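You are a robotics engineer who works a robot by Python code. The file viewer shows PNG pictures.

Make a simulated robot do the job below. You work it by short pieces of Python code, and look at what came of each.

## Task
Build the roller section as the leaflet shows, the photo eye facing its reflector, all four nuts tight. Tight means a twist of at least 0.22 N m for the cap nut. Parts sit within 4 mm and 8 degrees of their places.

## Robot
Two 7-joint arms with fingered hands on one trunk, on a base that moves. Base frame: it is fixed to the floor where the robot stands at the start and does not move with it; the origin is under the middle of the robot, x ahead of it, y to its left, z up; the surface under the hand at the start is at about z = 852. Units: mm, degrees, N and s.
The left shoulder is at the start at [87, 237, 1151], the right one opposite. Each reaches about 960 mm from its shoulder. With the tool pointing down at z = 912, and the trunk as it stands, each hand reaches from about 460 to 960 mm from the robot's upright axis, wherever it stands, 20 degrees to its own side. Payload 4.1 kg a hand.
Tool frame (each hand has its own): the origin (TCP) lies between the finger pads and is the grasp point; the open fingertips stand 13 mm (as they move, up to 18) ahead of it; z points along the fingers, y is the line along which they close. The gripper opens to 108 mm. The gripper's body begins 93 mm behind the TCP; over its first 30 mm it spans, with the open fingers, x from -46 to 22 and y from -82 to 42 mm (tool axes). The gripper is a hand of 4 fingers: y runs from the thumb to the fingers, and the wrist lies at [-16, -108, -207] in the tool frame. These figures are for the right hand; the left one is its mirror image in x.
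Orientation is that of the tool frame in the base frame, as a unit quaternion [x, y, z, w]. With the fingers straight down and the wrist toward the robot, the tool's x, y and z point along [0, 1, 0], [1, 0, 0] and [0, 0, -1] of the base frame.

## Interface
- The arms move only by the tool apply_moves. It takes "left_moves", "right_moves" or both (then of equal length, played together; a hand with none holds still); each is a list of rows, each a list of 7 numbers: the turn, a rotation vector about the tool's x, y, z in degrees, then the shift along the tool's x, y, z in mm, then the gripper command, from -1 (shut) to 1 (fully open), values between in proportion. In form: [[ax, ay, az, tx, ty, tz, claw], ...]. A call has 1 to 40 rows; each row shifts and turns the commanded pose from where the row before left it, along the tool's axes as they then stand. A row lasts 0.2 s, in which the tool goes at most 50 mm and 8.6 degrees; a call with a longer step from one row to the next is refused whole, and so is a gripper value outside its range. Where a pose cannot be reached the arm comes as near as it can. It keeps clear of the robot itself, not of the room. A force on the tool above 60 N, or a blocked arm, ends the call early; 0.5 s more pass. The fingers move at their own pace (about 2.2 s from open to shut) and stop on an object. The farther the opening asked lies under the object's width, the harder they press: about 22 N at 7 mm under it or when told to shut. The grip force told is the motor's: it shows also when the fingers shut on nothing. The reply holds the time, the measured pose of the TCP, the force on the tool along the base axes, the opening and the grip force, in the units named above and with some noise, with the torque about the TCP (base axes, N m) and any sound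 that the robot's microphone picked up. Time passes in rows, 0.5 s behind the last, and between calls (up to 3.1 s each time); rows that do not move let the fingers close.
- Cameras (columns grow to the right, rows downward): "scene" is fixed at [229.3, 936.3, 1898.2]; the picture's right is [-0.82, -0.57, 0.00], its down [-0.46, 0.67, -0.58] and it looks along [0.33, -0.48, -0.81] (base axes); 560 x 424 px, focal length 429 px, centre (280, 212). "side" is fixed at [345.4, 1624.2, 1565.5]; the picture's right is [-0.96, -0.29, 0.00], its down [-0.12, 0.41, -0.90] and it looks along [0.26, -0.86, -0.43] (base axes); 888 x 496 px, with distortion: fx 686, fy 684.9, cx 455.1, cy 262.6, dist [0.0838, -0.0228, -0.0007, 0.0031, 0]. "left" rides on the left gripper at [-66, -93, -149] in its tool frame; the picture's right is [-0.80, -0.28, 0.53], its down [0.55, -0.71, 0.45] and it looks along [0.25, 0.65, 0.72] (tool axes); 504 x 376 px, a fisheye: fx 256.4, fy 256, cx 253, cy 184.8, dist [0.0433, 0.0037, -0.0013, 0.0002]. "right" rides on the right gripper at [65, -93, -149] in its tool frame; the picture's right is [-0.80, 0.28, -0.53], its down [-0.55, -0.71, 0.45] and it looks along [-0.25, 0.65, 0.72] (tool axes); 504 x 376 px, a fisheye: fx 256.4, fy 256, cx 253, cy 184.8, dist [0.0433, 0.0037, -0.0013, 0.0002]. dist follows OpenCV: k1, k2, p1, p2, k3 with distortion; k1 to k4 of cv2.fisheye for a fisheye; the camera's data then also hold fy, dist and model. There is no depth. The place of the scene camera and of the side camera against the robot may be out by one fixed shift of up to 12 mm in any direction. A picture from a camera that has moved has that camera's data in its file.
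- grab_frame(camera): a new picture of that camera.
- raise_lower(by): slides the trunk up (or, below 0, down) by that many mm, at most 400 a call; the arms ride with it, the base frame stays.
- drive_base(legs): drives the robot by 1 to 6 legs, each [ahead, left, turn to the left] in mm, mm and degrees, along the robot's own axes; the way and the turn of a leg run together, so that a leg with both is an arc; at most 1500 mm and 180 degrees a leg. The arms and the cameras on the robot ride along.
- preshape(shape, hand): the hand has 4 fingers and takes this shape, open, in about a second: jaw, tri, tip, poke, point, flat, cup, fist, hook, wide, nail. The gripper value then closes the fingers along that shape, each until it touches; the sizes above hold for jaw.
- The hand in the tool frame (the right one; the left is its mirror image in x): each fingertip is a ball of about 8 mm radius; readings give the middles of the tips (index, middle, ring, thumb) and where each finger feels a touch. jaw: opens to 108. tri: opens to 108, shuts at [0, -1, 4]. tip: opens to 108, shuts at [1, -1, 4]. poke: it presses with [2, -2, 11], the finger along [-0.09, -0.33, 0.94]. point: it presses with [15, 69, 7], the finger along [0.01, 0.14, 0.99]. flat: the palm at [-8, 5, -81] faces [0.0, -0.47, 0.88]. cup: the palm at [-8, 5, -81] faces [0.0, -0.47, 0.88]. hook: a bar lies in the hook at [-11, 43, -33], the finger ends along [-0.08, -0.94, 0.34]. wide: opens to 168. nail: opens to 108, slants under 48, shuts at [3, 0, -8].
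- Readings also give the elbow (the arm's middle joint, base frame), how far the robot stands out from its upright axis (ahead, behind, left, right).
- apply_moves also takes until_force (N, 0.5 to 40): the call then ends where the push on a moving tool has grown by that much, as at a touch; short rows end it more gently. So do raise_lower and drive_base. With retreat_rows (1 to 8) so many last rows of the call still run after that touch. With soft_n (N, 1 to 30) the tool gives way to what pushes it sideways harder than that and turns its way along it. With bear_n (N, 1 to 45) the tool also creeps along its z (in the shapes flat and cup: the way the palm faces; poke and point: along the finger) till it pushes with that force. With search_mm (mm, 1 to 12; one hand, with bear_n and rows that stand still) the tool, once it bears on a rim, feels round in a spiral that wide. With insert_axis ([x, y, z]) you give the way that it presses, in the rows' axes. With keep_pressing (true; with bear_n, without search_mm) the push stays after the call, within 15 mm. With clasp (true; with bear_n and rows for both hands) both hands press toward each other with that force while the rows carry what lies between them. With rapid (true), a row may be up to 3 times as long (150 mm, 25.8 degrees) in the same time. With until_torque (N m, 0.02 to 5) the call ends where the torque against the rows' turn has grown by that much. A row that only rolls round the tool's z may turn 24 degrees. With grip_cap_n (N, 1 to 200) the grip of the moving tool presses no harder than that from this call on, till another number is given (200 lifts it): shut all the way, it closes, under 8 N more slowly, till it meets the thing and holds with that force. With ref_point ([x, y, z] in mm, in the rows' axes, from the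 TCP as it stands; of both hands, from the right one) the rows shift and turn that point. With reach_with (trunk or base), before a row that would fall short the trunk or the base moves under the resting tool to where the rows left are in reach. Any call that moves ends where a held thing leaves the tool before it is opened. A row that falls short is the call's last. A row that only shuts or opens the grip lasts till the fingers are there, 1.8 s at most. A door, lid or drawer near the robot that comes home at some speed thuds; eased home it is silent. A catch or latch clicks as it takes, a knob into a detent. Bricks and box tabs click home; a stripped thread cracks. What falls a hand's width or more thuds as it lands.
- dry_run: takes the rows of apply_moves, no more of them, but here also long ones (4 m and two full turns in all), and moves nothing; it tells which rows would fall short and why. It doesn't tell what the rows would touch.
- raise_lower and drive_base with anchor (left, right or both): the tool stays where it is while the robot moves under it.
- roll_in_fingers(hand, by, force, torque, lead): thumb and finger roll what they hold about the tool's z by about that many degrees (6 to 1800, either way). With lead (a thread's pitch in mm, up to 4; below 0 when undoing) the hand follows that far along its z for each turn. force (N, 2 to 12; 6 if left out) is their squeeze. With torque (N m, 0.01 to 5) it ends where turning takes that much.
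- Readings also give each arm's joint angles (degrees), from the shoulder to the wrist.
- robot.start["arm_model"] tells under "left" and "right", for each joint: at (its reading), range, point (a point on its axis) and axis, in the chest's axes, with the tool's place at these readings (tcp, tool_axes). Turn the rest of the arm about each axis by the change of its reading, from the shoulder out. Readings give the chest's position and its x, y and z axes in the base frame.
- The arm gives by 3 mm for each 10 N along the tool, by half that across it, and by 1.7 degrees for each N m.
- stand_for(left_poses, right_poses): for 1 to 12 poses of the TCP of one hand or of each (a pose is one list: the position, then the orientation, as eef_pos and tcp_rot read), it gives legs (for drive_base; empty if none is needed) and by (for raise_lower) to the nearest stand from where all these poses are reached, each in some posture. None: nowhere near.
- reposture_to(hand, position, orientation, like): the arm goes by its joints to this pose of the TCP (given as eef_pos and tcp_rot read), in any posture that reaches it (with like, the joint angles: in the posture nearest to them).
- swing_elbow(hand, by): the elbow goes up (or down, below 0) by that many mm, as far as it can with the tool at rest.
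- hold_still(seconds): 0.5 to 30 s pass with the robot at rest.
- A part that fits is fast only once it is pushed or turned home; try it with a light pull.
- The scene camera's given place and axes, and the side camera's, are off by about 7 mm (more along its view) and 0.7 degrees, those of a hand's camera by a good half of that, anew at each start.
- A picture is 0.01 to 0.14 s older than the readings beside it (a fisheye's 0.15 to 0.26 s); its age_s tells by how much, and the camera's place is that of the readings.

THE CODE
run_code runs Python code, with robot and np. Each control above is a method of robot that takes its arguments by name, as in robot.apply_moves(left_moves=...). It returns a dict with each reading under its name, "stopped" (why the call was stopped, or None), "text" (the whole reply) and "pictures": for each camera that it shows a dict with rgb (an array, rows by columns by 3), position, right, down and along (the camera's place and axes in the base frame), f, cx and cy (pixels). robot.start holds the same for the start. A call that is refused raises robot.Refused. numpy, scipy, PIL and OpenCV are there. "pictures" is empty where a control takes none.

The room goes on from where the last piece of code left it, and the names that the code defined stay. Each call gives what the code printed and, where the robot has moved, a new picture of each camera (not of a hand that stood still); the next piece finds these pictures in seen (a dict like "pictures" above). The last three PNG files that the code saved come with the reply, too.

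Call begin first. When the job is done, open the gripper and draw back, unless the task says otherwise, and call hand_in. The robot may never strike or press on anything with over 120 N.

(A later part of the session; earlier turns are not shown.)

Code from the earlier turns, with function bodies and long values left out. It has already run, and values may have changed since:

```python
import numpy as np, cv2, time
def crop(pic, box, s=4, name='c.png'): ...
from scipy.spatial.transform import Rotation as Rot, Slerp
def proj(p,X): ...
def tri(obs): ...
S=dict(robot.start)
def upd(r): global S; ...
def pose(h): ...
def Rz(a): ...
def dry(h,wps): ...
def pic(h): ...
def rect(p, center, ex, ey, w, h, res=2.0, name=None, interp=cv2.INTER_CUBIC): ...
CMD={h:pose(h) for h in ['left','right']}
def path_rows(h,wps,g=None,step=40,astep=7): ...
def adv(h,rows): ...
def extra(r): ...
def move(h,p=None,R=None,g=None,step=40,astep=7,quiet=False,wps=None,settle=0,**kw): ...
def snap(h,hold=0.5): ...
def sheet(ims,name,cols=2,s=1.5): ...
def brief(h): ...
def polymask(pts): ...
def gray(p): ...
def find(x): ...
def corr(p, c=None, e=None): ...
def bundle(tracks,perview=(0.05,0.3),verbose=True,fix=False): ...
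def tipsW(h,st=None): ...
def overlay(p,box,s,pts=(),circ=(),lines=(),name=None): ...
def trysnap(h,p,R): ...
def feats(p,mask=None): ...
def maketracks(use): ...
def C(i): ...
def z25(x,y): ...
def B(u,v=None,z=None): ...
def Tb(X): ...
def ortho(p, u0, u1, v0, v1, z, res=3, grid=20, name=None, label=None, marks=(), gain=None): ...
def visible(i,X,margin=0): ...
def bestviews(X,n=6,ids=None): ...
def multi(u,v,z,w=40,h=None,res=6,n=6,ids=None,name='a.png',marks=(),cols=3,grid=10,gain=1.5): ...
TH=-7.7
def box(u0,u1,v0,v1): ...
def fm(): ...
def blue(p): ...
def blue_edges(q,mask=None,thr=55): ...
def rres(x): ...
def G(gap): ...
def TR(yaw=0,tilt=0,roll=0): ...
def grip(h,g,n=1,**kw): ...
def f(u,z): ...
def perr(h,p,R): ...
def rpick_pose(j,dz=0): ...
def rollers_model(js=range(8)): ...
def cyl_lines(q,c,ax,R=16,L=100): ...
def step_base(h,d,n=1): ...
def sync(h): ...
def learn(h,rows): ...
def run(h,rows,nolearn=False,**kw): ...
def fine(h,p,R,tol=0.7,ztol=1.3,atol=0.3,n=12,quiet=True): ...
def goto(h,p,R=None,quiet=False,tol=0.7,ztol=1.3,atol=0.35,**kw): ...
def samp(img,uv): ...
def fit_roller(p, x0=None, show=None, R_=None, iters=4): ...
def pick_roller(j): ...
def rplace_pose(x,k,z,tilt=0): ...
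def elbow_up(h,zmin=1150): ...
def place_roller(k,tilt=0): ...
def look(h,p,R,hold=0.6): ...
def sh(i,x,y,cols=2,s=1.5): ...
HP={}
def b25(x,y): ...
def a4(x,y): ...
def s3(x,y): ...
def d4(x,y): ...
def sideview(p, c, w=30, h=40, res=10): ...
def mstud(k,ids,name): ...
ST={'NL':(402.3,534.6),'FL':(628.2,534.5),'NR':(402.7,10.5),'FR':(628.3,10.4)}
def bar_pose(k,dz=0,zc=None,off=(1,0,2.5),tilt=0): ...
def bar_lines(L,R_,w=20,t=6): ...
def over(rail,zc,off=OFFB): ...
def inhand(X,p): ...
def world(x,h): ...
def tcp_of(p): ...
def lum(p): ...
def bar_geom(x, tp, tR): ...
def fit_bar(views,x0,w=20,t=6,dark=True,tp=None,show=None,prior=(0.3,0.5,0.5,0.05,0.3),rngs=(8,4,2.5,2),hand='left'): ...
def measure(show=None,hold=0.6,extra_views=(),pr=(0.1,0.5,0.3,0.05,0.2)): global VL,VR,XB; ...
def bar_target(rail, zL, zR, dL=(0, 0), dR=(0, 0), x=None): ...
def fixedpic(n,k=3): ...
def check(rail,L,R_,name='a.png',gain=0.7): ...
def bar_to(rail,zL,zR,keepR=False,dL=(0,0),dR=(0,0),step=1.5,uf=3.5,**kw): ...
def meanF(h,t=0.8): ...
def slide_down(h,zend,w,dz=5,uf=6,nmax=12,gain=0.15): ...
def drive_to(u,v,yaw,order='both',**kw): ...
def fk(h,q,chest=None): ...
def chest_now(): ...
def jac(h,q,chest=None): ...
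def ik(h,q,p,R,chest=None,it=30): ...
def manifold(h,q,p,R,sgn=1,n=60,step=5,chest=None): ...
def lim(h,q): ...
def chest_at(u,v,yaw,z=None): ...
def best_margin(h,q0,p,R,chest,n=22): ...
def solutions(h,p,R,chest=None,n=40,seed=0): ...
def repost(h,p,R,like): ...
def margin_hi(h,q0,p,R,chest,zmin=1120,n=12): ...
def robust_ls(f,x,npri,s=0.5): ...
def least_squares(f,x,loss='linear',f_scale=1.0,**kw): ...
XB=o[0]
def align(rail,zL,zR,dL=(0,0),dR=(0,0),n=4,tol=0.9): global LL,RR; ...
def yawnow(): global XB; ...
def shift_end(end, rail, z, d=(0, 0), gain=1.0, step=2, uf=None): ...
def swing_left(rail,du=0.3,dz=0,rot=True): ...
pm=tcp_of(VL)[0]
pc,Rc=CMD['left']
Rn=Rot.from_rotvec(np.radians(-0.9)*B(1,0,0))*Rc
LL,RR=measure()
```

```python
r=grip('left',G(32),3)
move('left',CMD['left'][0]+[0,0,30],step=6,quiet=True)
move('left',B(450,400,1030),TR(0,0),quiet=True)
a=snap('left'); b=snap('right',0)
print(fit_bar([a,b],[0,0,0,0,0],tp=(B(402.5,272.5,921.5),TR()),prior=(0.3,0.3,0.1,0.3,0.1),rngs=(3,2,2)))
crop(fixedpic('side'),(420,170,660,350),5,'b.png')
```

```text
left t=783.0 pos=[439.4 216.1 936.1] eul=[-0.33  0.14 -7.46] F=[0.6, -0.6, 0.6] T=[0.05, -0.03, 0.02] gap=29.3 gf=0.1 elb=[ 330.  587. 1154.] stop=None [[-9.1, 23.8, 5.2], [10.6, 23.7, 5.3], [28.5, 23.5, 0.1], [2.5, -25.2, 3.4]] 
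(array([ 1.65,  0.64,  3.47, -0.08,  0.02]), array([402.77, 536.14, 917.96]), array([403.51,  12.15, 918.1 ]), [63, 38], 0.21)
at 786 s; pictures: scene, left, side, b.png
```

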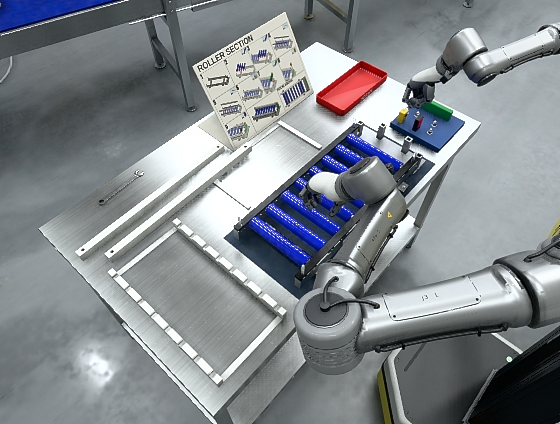

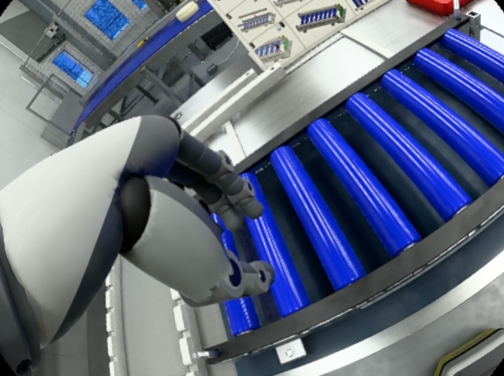

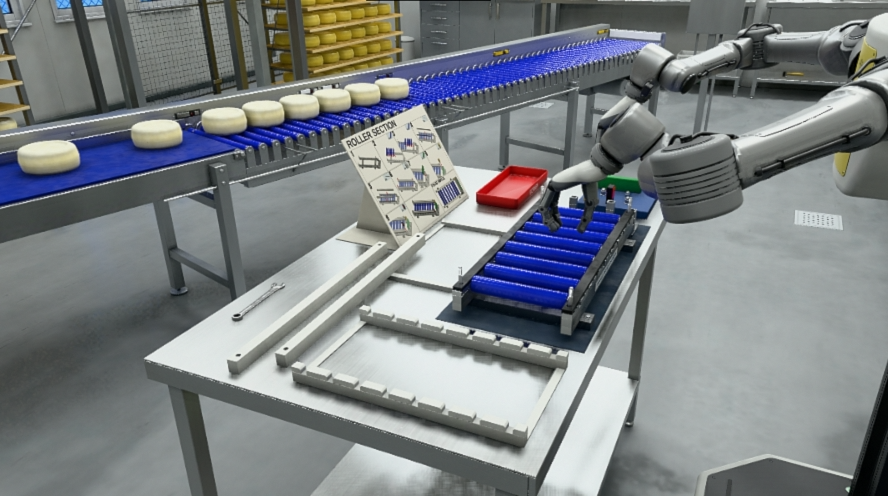

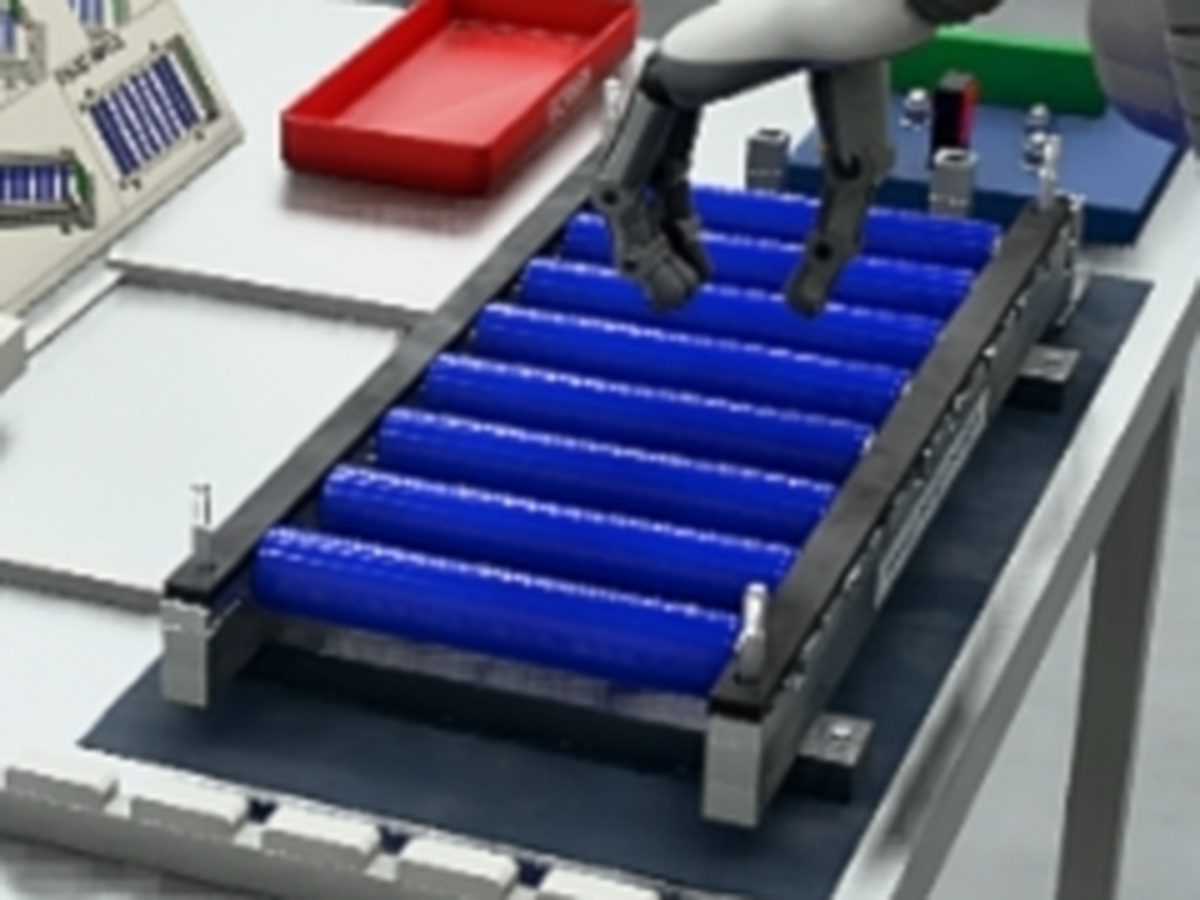

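```python
move('right',B(440,-150,1130),TR(),quiet=True)
move('left',B(560,480,1060),TR(),quiet=True)
drive_to(20,260,0)
print(brief('left'),S['left_joint angles'],S['chest position'])
def wpose(k,dz=0,depth=8):
    L,R_=HP[k+'L'],HP[k+'R']; c=(L+R_)/2; d=(L-R_)/np.linalg.norm(L-R_)
    s=np.cross(d,[0,0,1]); s/=np.linalg.norm(s); R=Rz(TH)*Rot.from_matrix(np.array([d,s,np.cross(d,s)]).T)
    return B(c)+[0,0,dz]-R.apply([1,0,4-depth]),R
print(dry('left',[wpose('w1',100),wpose('w1',0),wpose('w1',130),(B(700,480,1020),TR())]))
print(dry('left',[wpose('w2',100),wpose('w2',0),wpose('w2',130),(B(700,480,1020),TR())]))
v1=look('left',B(840,440,1030),TR(0,0))
v2=look('left',B(840,660,1000),TR(0,0))
def hole_px(q,X,nrm=(0,0,1),rad=9,dark=True):
    # centroid of the dark hole near X, found on the plane through X
    ex=B(0,-1,0); ey=B(-1,0,0); c=np.array(X,float); res=4
    for it in range(3):
        im=rect(q,c,ex,ey,2*rad,2*rad,res).astype(float).mean(2); n=im.shape[0]; g=(np.arange(n)+.5)/res-rad; U,V=np.meshgrid(g,g); m=np.hypot(U,V)<rad
        hi=np.percentile(im[m],80); lo=im[m].min()
        if hi-lo<25: return None
        w=np.clip((hi-0.25*(hi-lo)-im)/(0.45*(hi-lo)),0,1)*m
        c=c+ex*(w*U).sum()/w.sum()+ey*(w*V).sum()/w.sum()
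    return c,proj(q,c),w.sum()/res**2
for k in ('w1R','w1L','w2R','w2L'):
    ob=[]
    for i in (16,17,18,19,60,61,62,108,109,v1['id'],v2['id']):
        if visible(i,B(HP[k])):
            o=hole_px(C(i),B(HP[k]))
            if o and 45<o[2]<120: ob.append((C(i),o[1])); print(k,i,Tb(o[0]),round(o[2]))
    X,res=tri(ob); print(k,Tb(X))
```

```text
base [ 23.79 259.93] 0.1 None 
left t=791.6 pos=[ 776.1  448.2 1061.7] eul=[ 0.09 -0.08 -7.7 ] F=[0.7, -0.4, -0.6] T=[-0.03, 0.03, 0.0] gap=29.2 gf=0.1 elb=[ 452.  746. 1294.] stop=None [62.9, 69.6, -70.1, 114.0, 48.3, -62.9, 69.5] [61.5, 254.0, 1301.1]
every row is in reach
left fingertips at the last pose, as now bent (base frame): [[780.0, 369.0, 1014.0], [783.0, 388.0, 1014.0], [785.0, 405.0, 1018.0], [733.0, 386.0, 1016.0]]
left hand would fall short: row 4, 5 (row 4: the arm is stretched; short by 60.0 mm and 0.0 degrees; another posture of the arm reaches the last pose; with reach_with the robot looks for a place from which the rows are in reach)
left fingertips at the last pose, as now bent (base frame): [[780.0, 369.0, 1014.0], [783.0, 388.0, 1014.0], [785.0, 405.0, 1018.0], [733.0, 386.0, 1016.0]]
204 elb [ 539.  593. 1257.]
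205 elb [ 492.  688. 1265.]
w1R 17 [849.81 292.48 894.58] 63
w1R 18 [849.42 292.18 894.58] 56
w1R 19 [849.85 292.01 894.58] 55
w1R 60 [849.24 291.51 894.58] 72
w1R 62 [849.74 293.2  894.58] 60
w1R 108 [847.75 293.81 894.58] 65
w1R 204 [851.   289.82 894.58] 72
w1R [850.33 291.45 893.34]
w1L 16 [850.48 815.25 879.19] 57
w1L 18 [849.2  813.86 879.19] 55
w1L 61 [848.62 814.64 879.19] 59
w1L 109 [849.21 817.19 879.19] 61
w1L 204 [850.45 812.24 879.19] 61
w1L 205 [849.83 814.71 879.19] 59
w1L [850.62 816.26 877.33]
w2R 17 [929.74 342.84 877.68] 58
w2R 19 [929.99 342.49 877.68] 50
w2R 60 [929.55 342.03 877.68] 67
w2R 62 [929.13 343.54 877.68] 54
w2R 108 [927.17 343.95 877.68] 58
w2R 204 [931.   340.4  877.68] 66
w2R 205 [929.56 343.32 877.68] 63
w2R [930.66 341.89 876.18]
w2L 16 [917.25 866.28 877.23] 52
w2L 18 [915.31 866.6  877.23] 58
w2L 60 [915.74 868.55 877.23] 66
w2L 61 [914.34 866.32 877.23] 61
w2L 109 [915.82 867.48 877.23] 55
w2L 204 [916.61 864.95 877.23] 61
w2L [915.82 866.78 877.2 ]
at 797 s; pictures: scene, right, left, side
```

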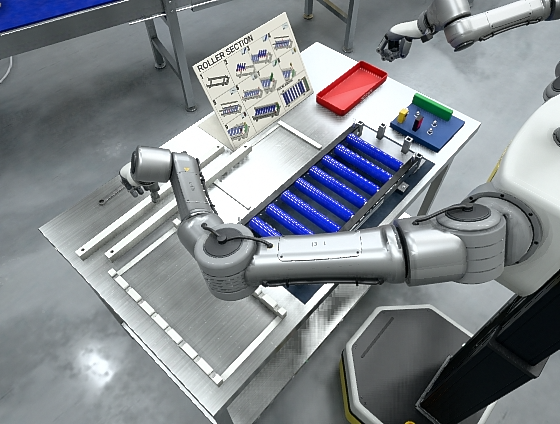

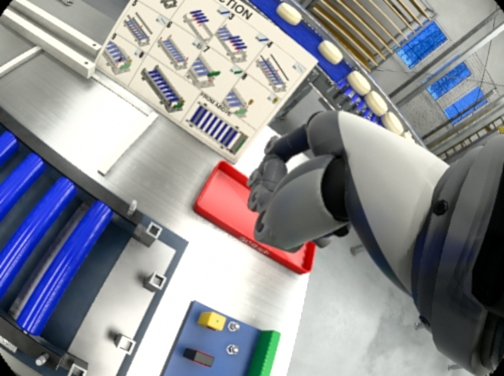

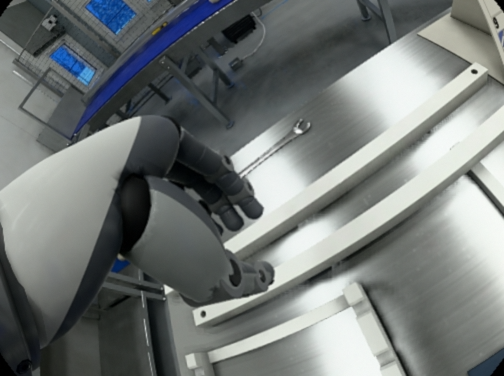

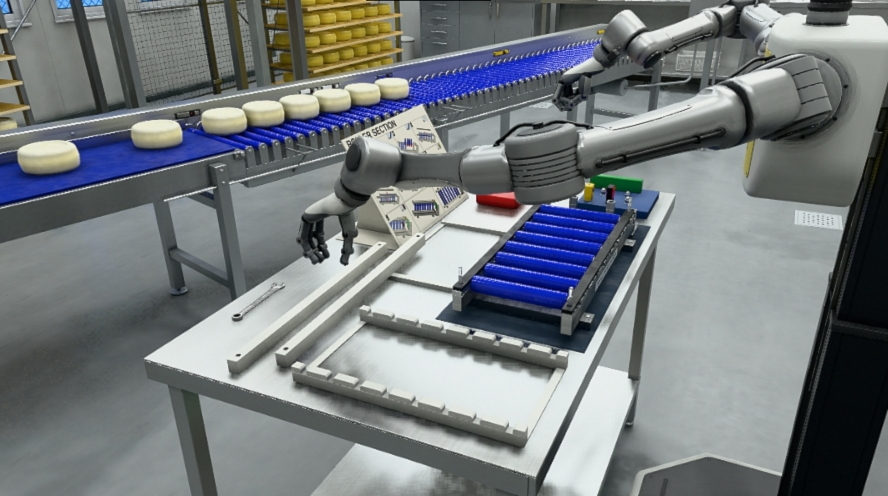

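```python
sc=fixedpic('scene'); sd=fixedpic('side')
a=snap('left'); b=snap('right',0)
crop(sc,(0,0,560,424),2.4,'a.png'); crop(sd,(100,60,788,496),2,'b.png'); sheet([a,b],'c.png',2,1.6)
print(S['text'])
```

```text
taken
at 798 s; pictures: scene, side, a.png, b.png, c.png
```

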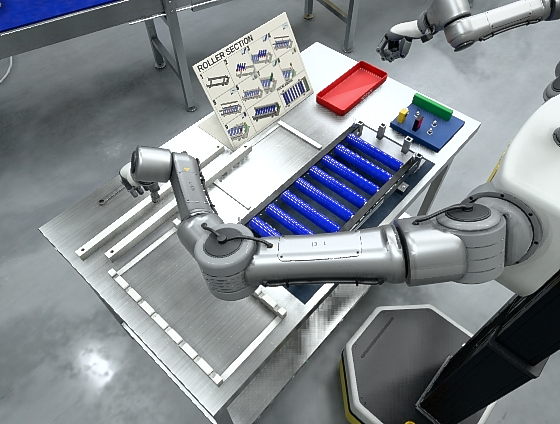

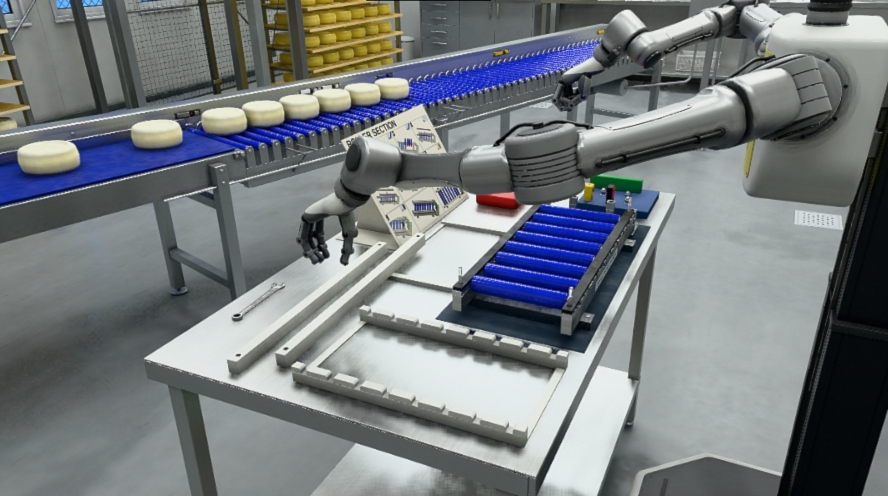

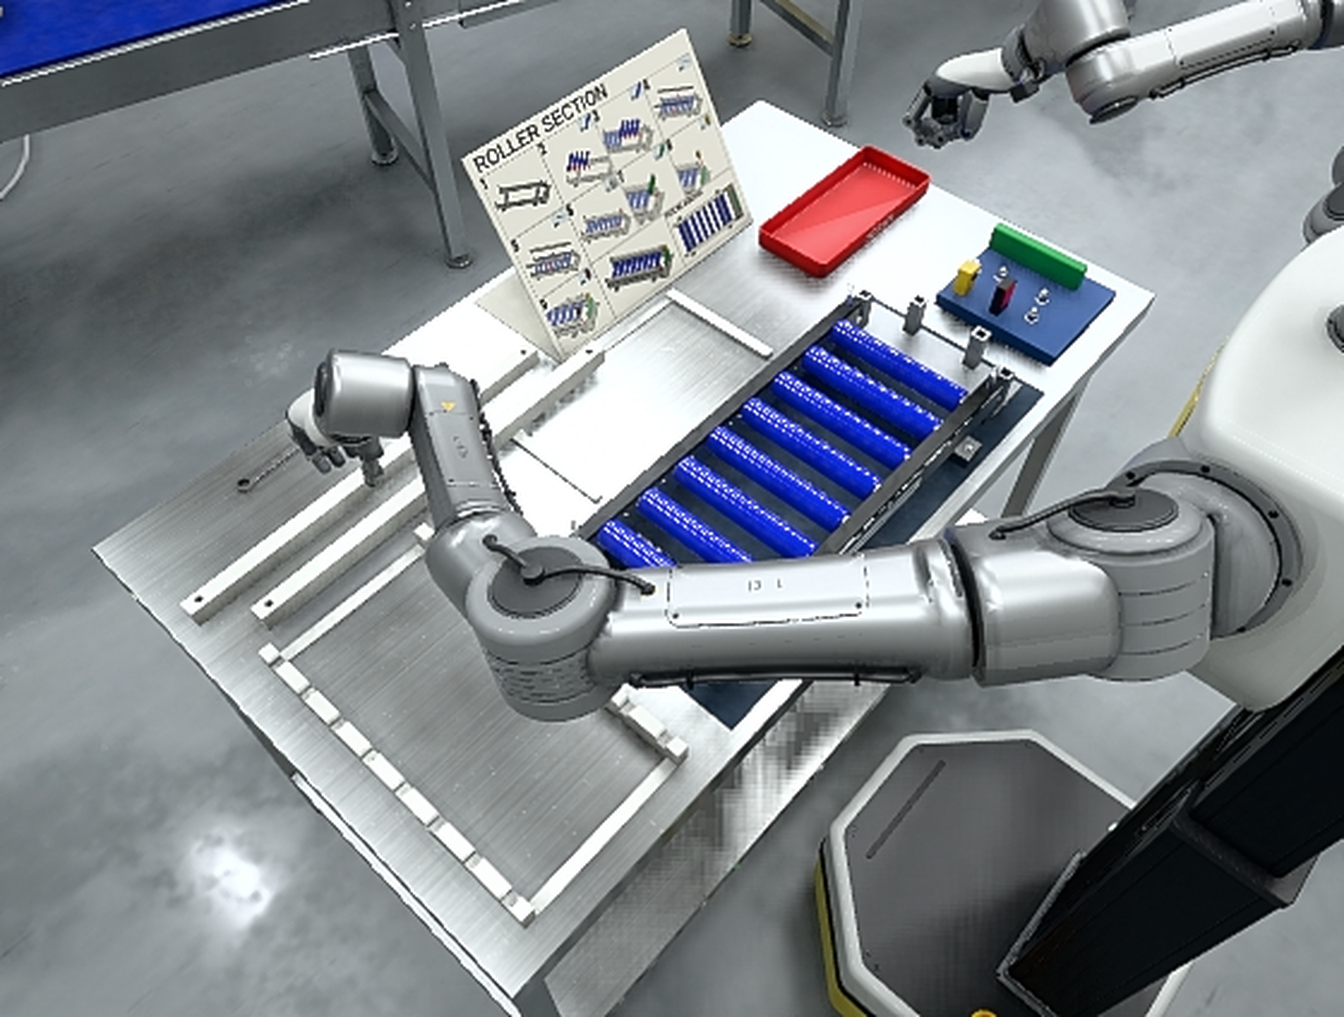

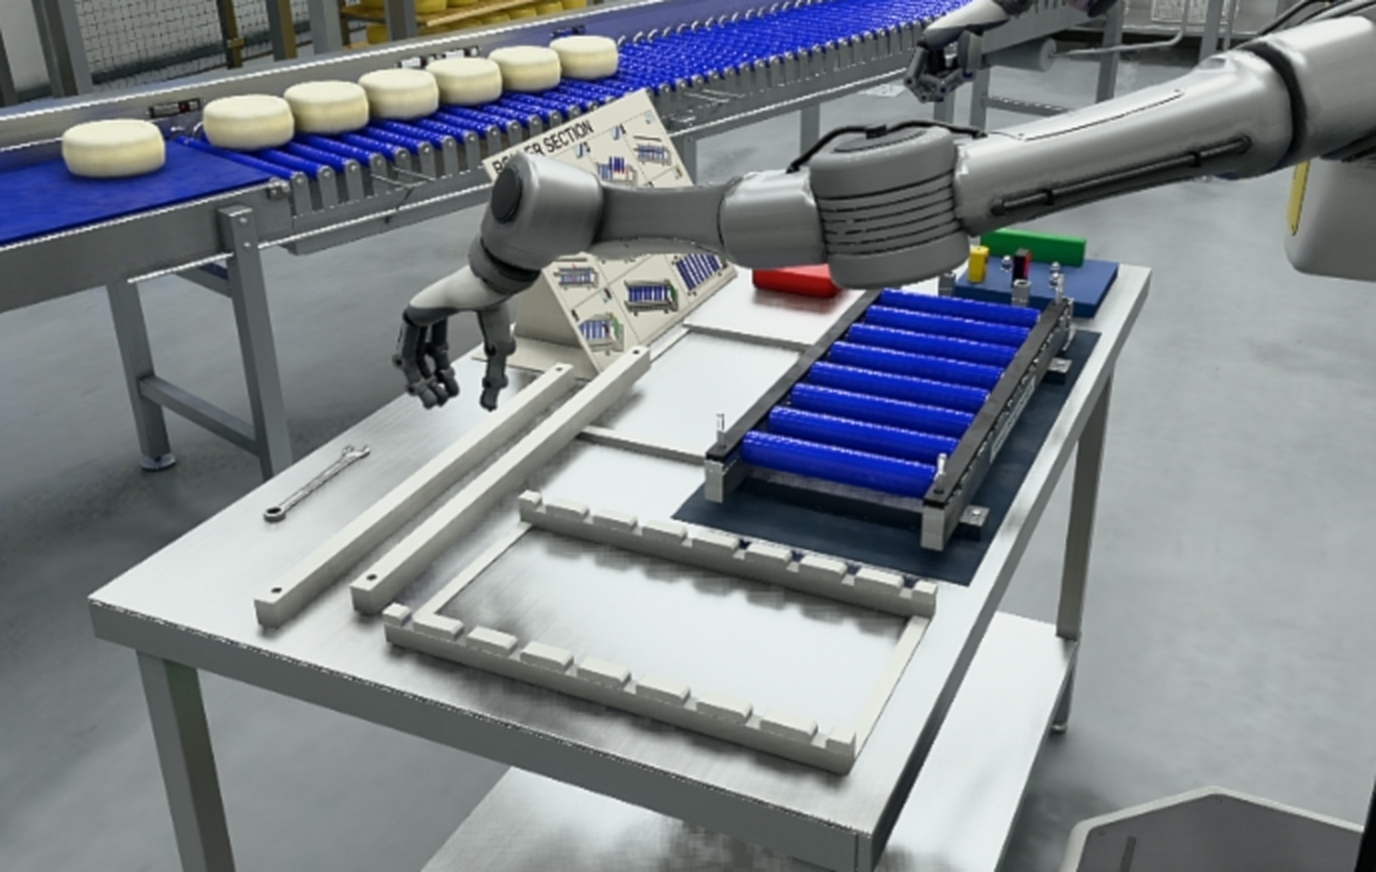

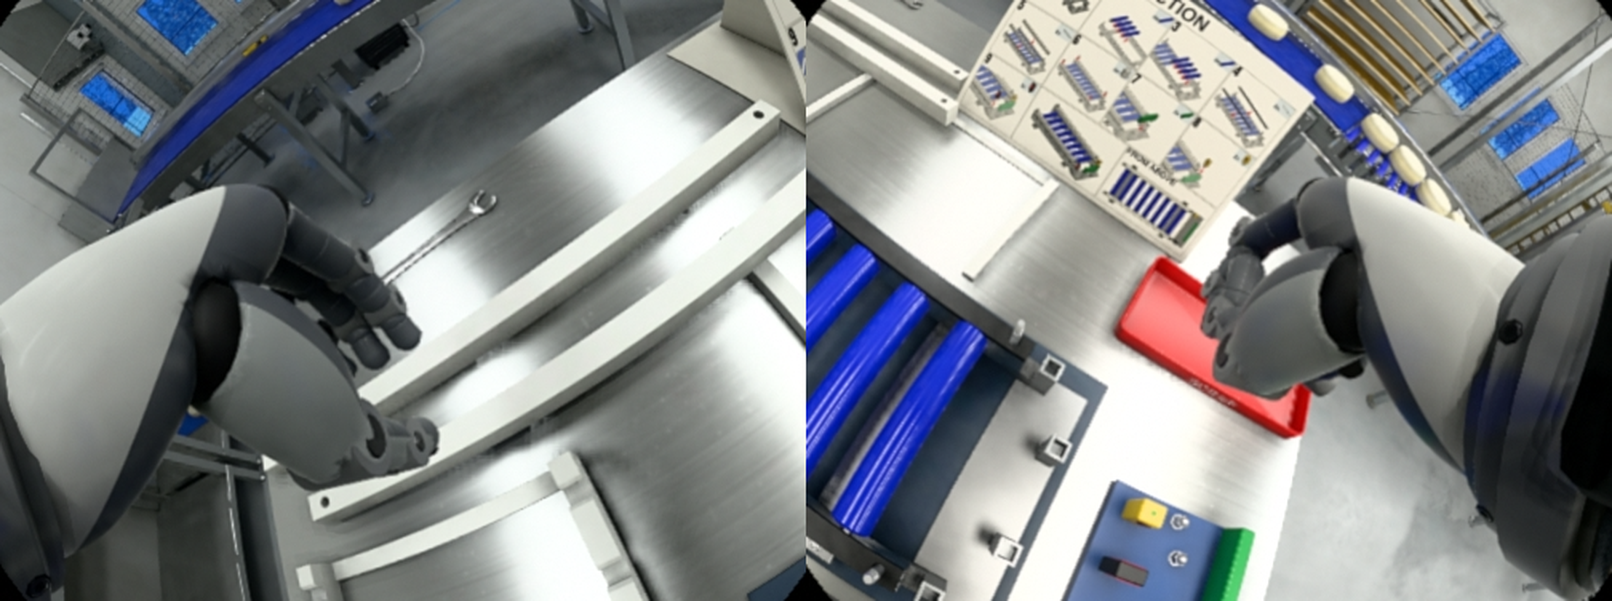

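```python
HP['w1R']=np.array([850.3,291.5,893.8]); HP['w1L']=np.array([850.1,816.2,878.3])
p,R=wpose('w1',45,10)
print(dry('left',[(p,R)])); 
p0,_=wpose('w1',0,10); print(dry('left',[(p,R),(p0,R)]))
move('left',p+[0,0,40],R,g=G(38))
goto('left',p,R)
a=snap('left')
print(Tb(tipsW('left')))
L,R_=B(HP['w1L']),B(HP['w1R'])
im=overlay(corr(a),(0,0,504,376),2.5,lines=[(corr(a),l,(0,255,0)) for l in bar_lines(L,R_,22,26)],name='a.png')
ortho(corr(a),760,960,450,650,880,4,20,name='b.png')
```

```text
every row is in reach
left fingertips at the last pose, as now bent (base frame): [[938.0, 422.0, 920.0], [941.0, 440.0, 920.0], [943.0, 458.0, 923.0], [891.0, 439.0, 922.0]]
every row is in reach
left fingertips at the last pose, as now bent (base frame): [[938.0, 422.0, 875.0], [941.0, 440.0, 875.0], [943.0, 458.0, 878.0], [891.0, 439.0, 877.0]]
left t=798.8 pos=[916.6 435.7 964.1] eul=[-1.63  0.06 -7.38] F=[-0.7, 0.8, 0.0] T=[0.0, -0.03, 0.0] gap=34.8 gf=0.1 elb=[ 514.  638. 1233.] stop=None 
goto left True T [849.89 552.86 925.7 ] err [ 0.28 -0.23 -0.62] [ 0.02  0.03 -0.14] elb [ 514.  631. 1209.] gap 34.8 tries 1
[[877.07 543.72 921.22]
 [876.52 563.49 919.93]
 [876.78 580.95 924.81]
 [823.05 554.92 922.8 ]]
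at 801 s; pictures: scene, left, side, a.png, b.png
```

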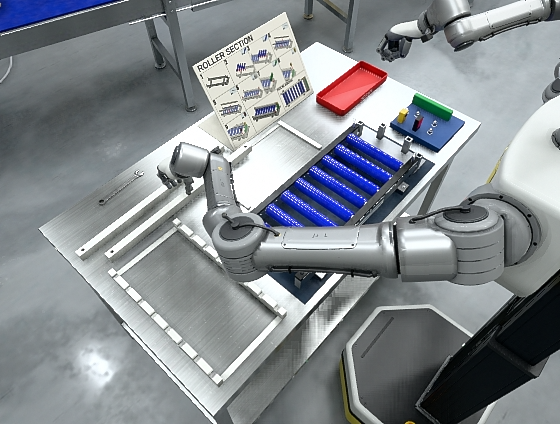

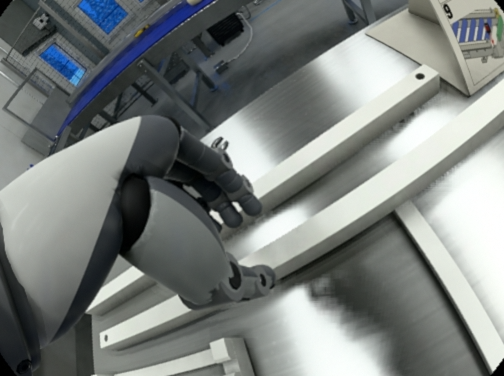

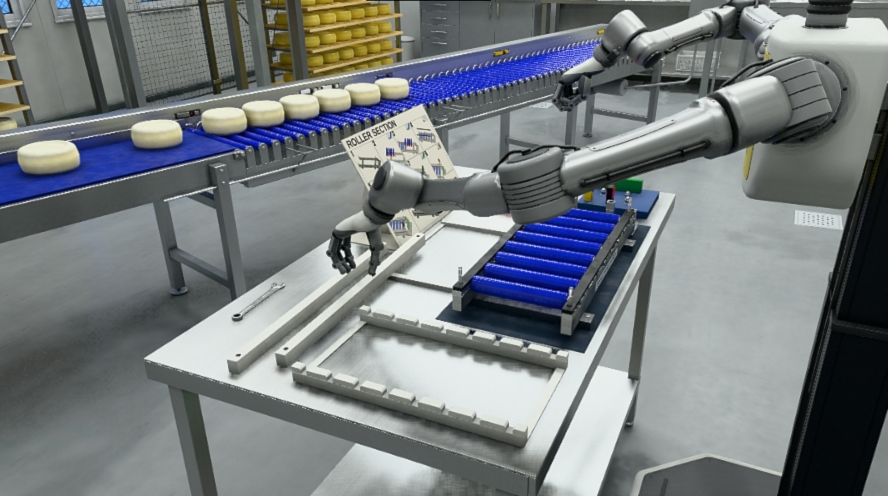

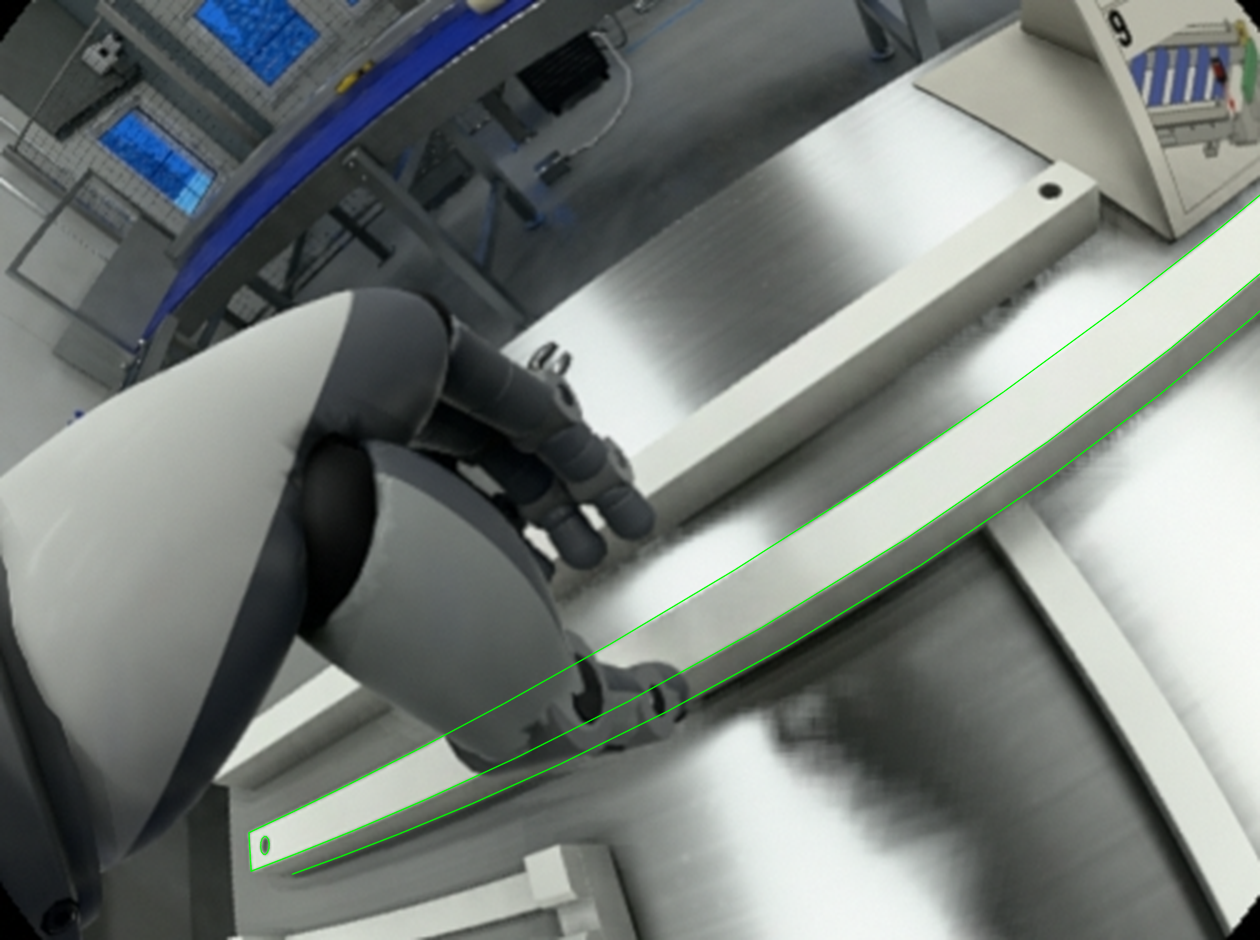

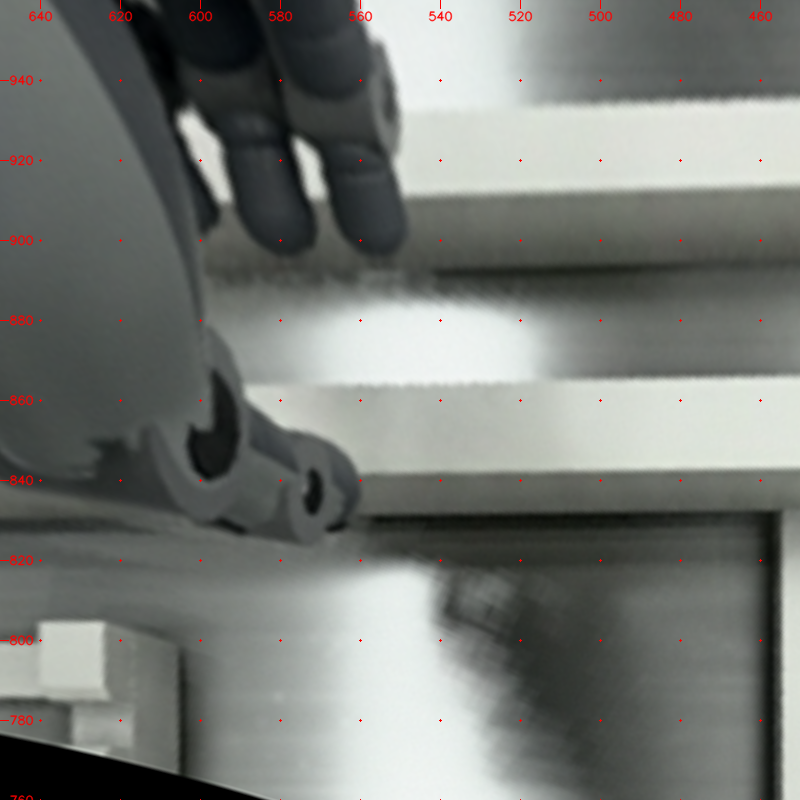

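```python
p0,R=wpose('w1',0,10)
r=move('left',p0,R,step=5,until_force=5)
if not r['stopped']:
    goto('left',p0,R,tol=0.8)
    F0=meanF('left'); print('F0',F0,S['left_ft_torque'])
    grip('left',-1,3,grip_cap_n=15)
    print(meanF('left'),S['left_ft_torque'],S['left_finger_gap'],Tb(tipsW('left')))
    print({k:v for k,v in S.items() if 'touch' in k})
    a=snap('left')
    overlay(corr(a),(0,0,504,376),2.5,lines=[(corr(a),l,(0,255,0)) for l in bar_lines(B(HP['w1L']),B(HP['w1R']),22,26)],name='a.png')
```

```text
left t=803.2 pos=[915.4 432.4 879.7] eul=[-1.71  0.13 -7.54] F=[-0.7, -0.1, 0.5] T=[0.02, 0.01, -0.02] gap=34.8 gf=0.1 elb=[ 511.  611. 1185.] stop=None 
goto left True T [849.98 552.16 879.7 ] err [0.28 0.47 0.38] [ 0.   -0.13 -0.13] elb [ 512.  609. 1190.] gap 34.8 tries 1
F0 [-0.29 -0.12 -0.23] [-0.06, -0.01, 0.04]
left t=807.3 pos=[916.6 433.1 879.5] eul=[-1.79  0.04 -7.7 ] F=[-0.6, 0.1, -0.1] T=[-0.02, 0.0, -0.05] gap=15.4 gf=14.9 elb=[ 510.  612. 1189.] stop=None [[-8.5, 14.1, 5.0], [9.4, 14.9, 4.0], [29.1, 15.6, -0.4], [0.4, -18.6, 3.4]] 
[-0.45  0.26 -0.19] [0.02, 0.0, -0.06] 14.6 [[864.52 543.42 874.83]
 [865.28 561.34 875.32]
 [865.92 581.16 879.16]
 [831.8  552.27 876.21]]
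{'left_touch': [[-7.5, 8.8, 5.6], [10.0, 9.7, 4.5], [28.5, 9.3, 0.8], [0.3, -12.5, 2.9]]}
at 809 s; pictures: scene, left, side, a.png
```

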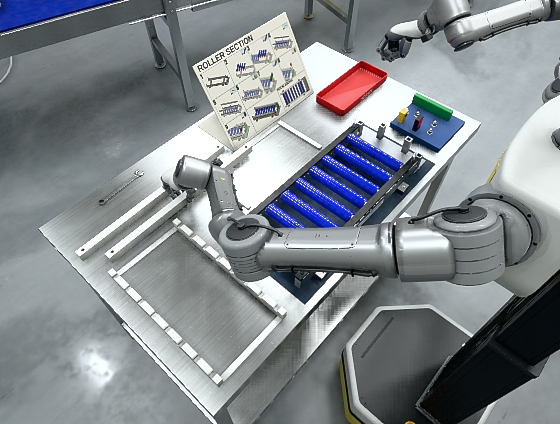

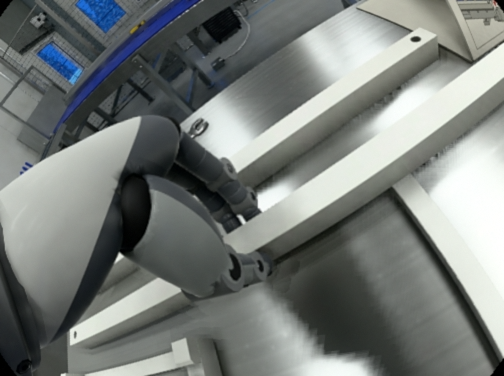

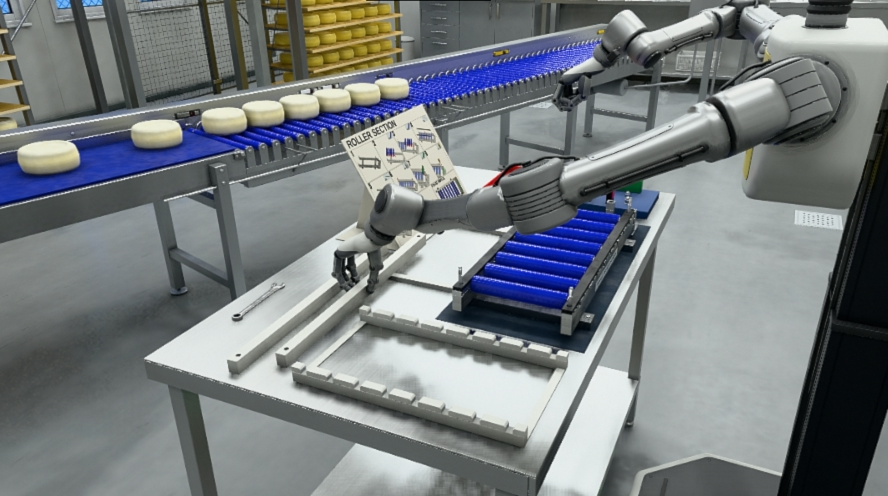

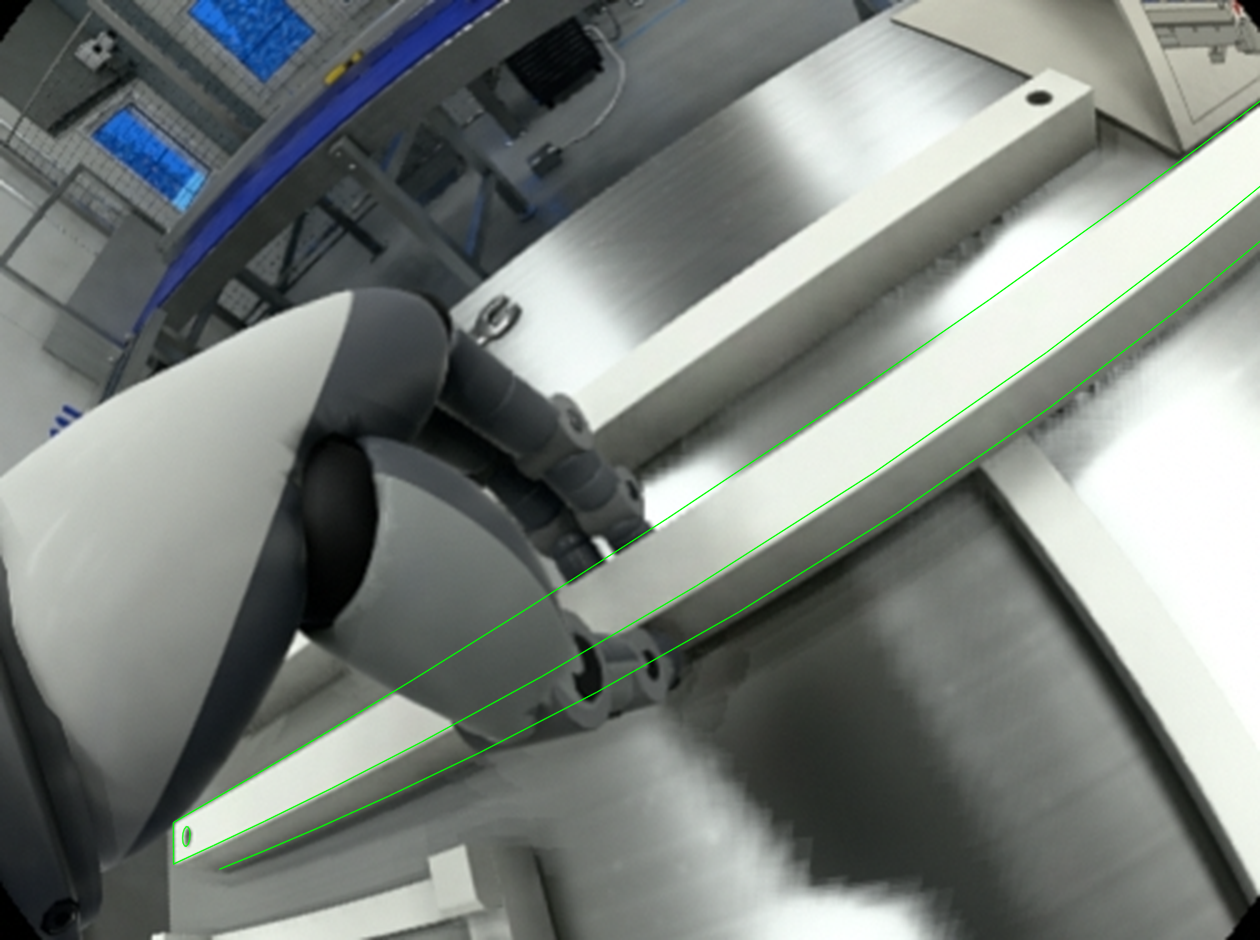

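```python
p,R=CMD['left']
move('left',p+B(-2,0,25),R,step=5)
print(meanF('left'),S['left_ft_torque'],S['left_finger_gap'],S['left_fingertips'],S['left_touch'])
a=snap('left')
dp=pose('left')[0]-p0
overlay(corr(a),(0,0,504,376),2.5,lines=[(corr(a),l,(0,255,0)) for l in bar_lines(B(HP['w1L'])+dp,B(HP['w1R'])+dp,22,26)],name='a.png')
print(XB)
```

```text
left t=810.3 pos=[913.8 433.9 906.8] eul=[-1.7  -0.03 -7.54] F=[-0.4, 0.4, -3.4] T=[0.01, 0.02, 0.0] gap=13.4 gf=15.2 elb=[ 513.  625. 1199.] stop=None 
[ 0.26  0.19 -3.14] [-0.02, -0.01, 0.01] 13.4 [[-9.0, 14.0, 5.2], [9.4, 14.9, 4.0], [29.1, 15.6, -0.4], [0.4, -18.6, 3.4]] [[-9.3, 9.5, 4.4], [9.6, 8.8, 4.1], [27.5, 8.5, 0.1], [1.1, -12.6, 3.2]]
[ 0.25 -2.08  3.38  0.09 -2.25]
at 812 s; pictures: scene, left, side, a.png
```

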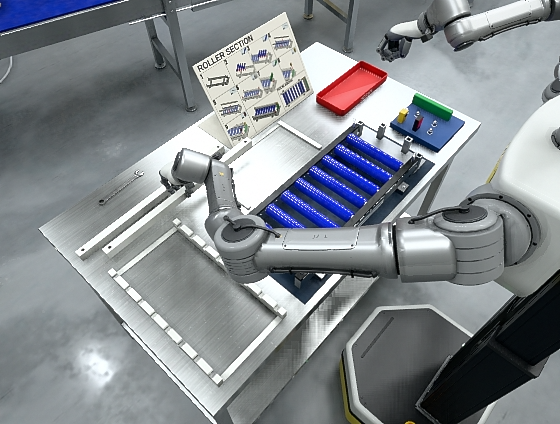

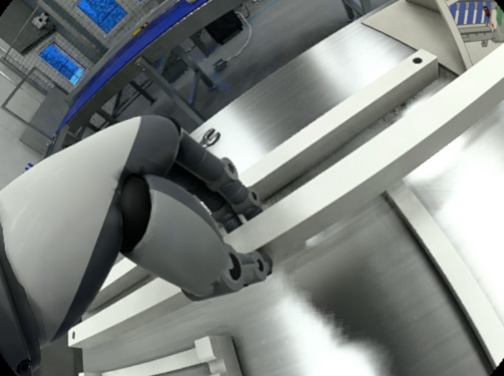

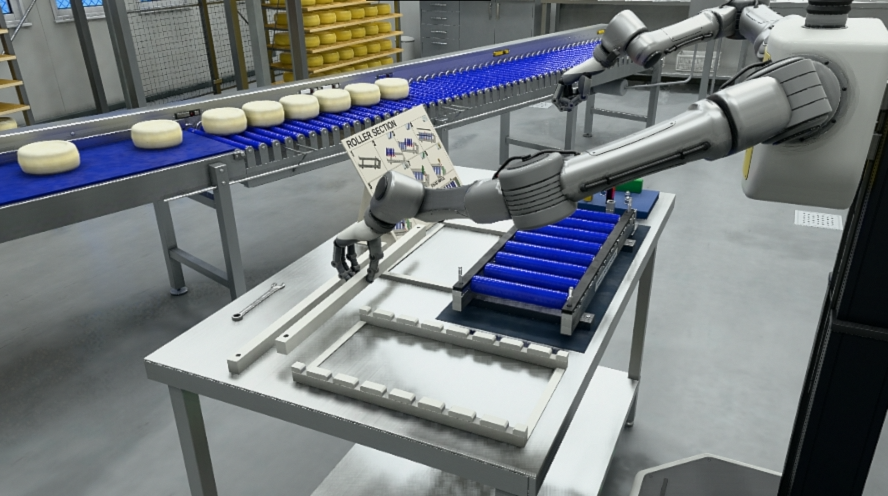

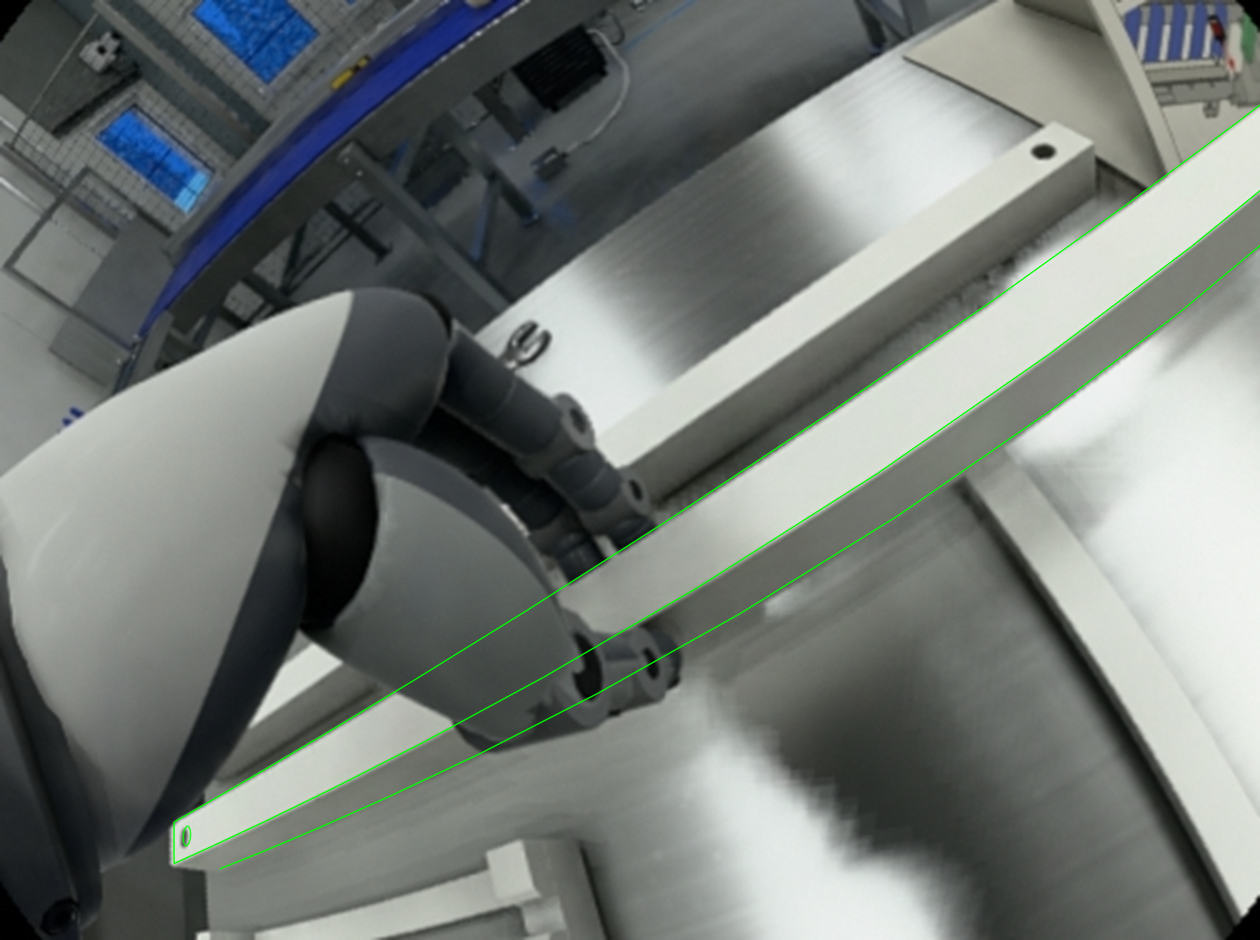

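```python
p,R=CMD['left']
move('left',wps=[(p+B(-10,0,60),R),(B(780,552,1030),TR(0,0))],step=14,astep=1)
drive_to(0,166,0)
r=upd(robot.raise_lower(by=-25)); sync('left'); sync('right'); print(S['chest position'] if 'chest position' in S else [ (k,v) for k,v in S.items() if 'chest' in k])
XB=np.array([1.0,-1.8,-6.5,0,0]); BW,BT=22,26
p,R=bar_target('F',1015,1015); print(Tb(p)); print(dry('left',[(p,R),(p-[0,0,70],R)]))
print(dry('right',[(B(680,-60,1075),TR(0,15))]))
print(brief('left'),brief('right'),S['left_joint angles'])
```

```text
left t=814.5 pos=[ 846.5  442.9 1030.4] eul=[-0.02  0.32 -7.87] F=[-0.8, -0.3, -3.1] T=[0.0, -0.02, -0.01] gap=13.4 gf=14.5 elb=[ 484.  702. 1268.] stop=None 
base [ -2.93 164.99] -0.2 None 
[24.8, 164.1, 1282.2]
[ 630.05  271.45 1008.5 ]
every row is in reach
left fingertips at the last pose, as now bent (base frame): [[672.0, 173.0, 934.0], [676.0, 192.0, 935.0], [678.0, 209.0, 940.0], [642.0, 188.0, 936.0]]
every row is in reach
right fingertips at the last pose, as now bent (base frame): [[682.0, -145.0, 1092.0], [673.0, -163.0, 1137.0], [671.0, -179.0, 1143.0], [702.0, -146.0, 1105.0]]
left t=817.3 pos=[ 810.5  352.3 1005. ] eul=[ 0.08  0.09 -7.87] F=[0.6, 0.3, -3.1] T=[-0.01, 0.03, 0.01] gap=14.5 gf=14.9 elb=[ 448.  614. 1246.] stop=None right t=817.3 pos=[ 534.  -251.1 1104.6] eul=[ 0.01 -0.16 -7.54] F=[0.1, -0.8, 0.1] T=[0.02, 0.02, -0.01] gap=0.0 gf=0.0 elb=[ 145. -459. 1329.] stop=None [63.3, 60.5, -70.7, 96.8, 49.6, -57.5, 61.5]
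at 817 s; pictures: scene, right, left, side
```

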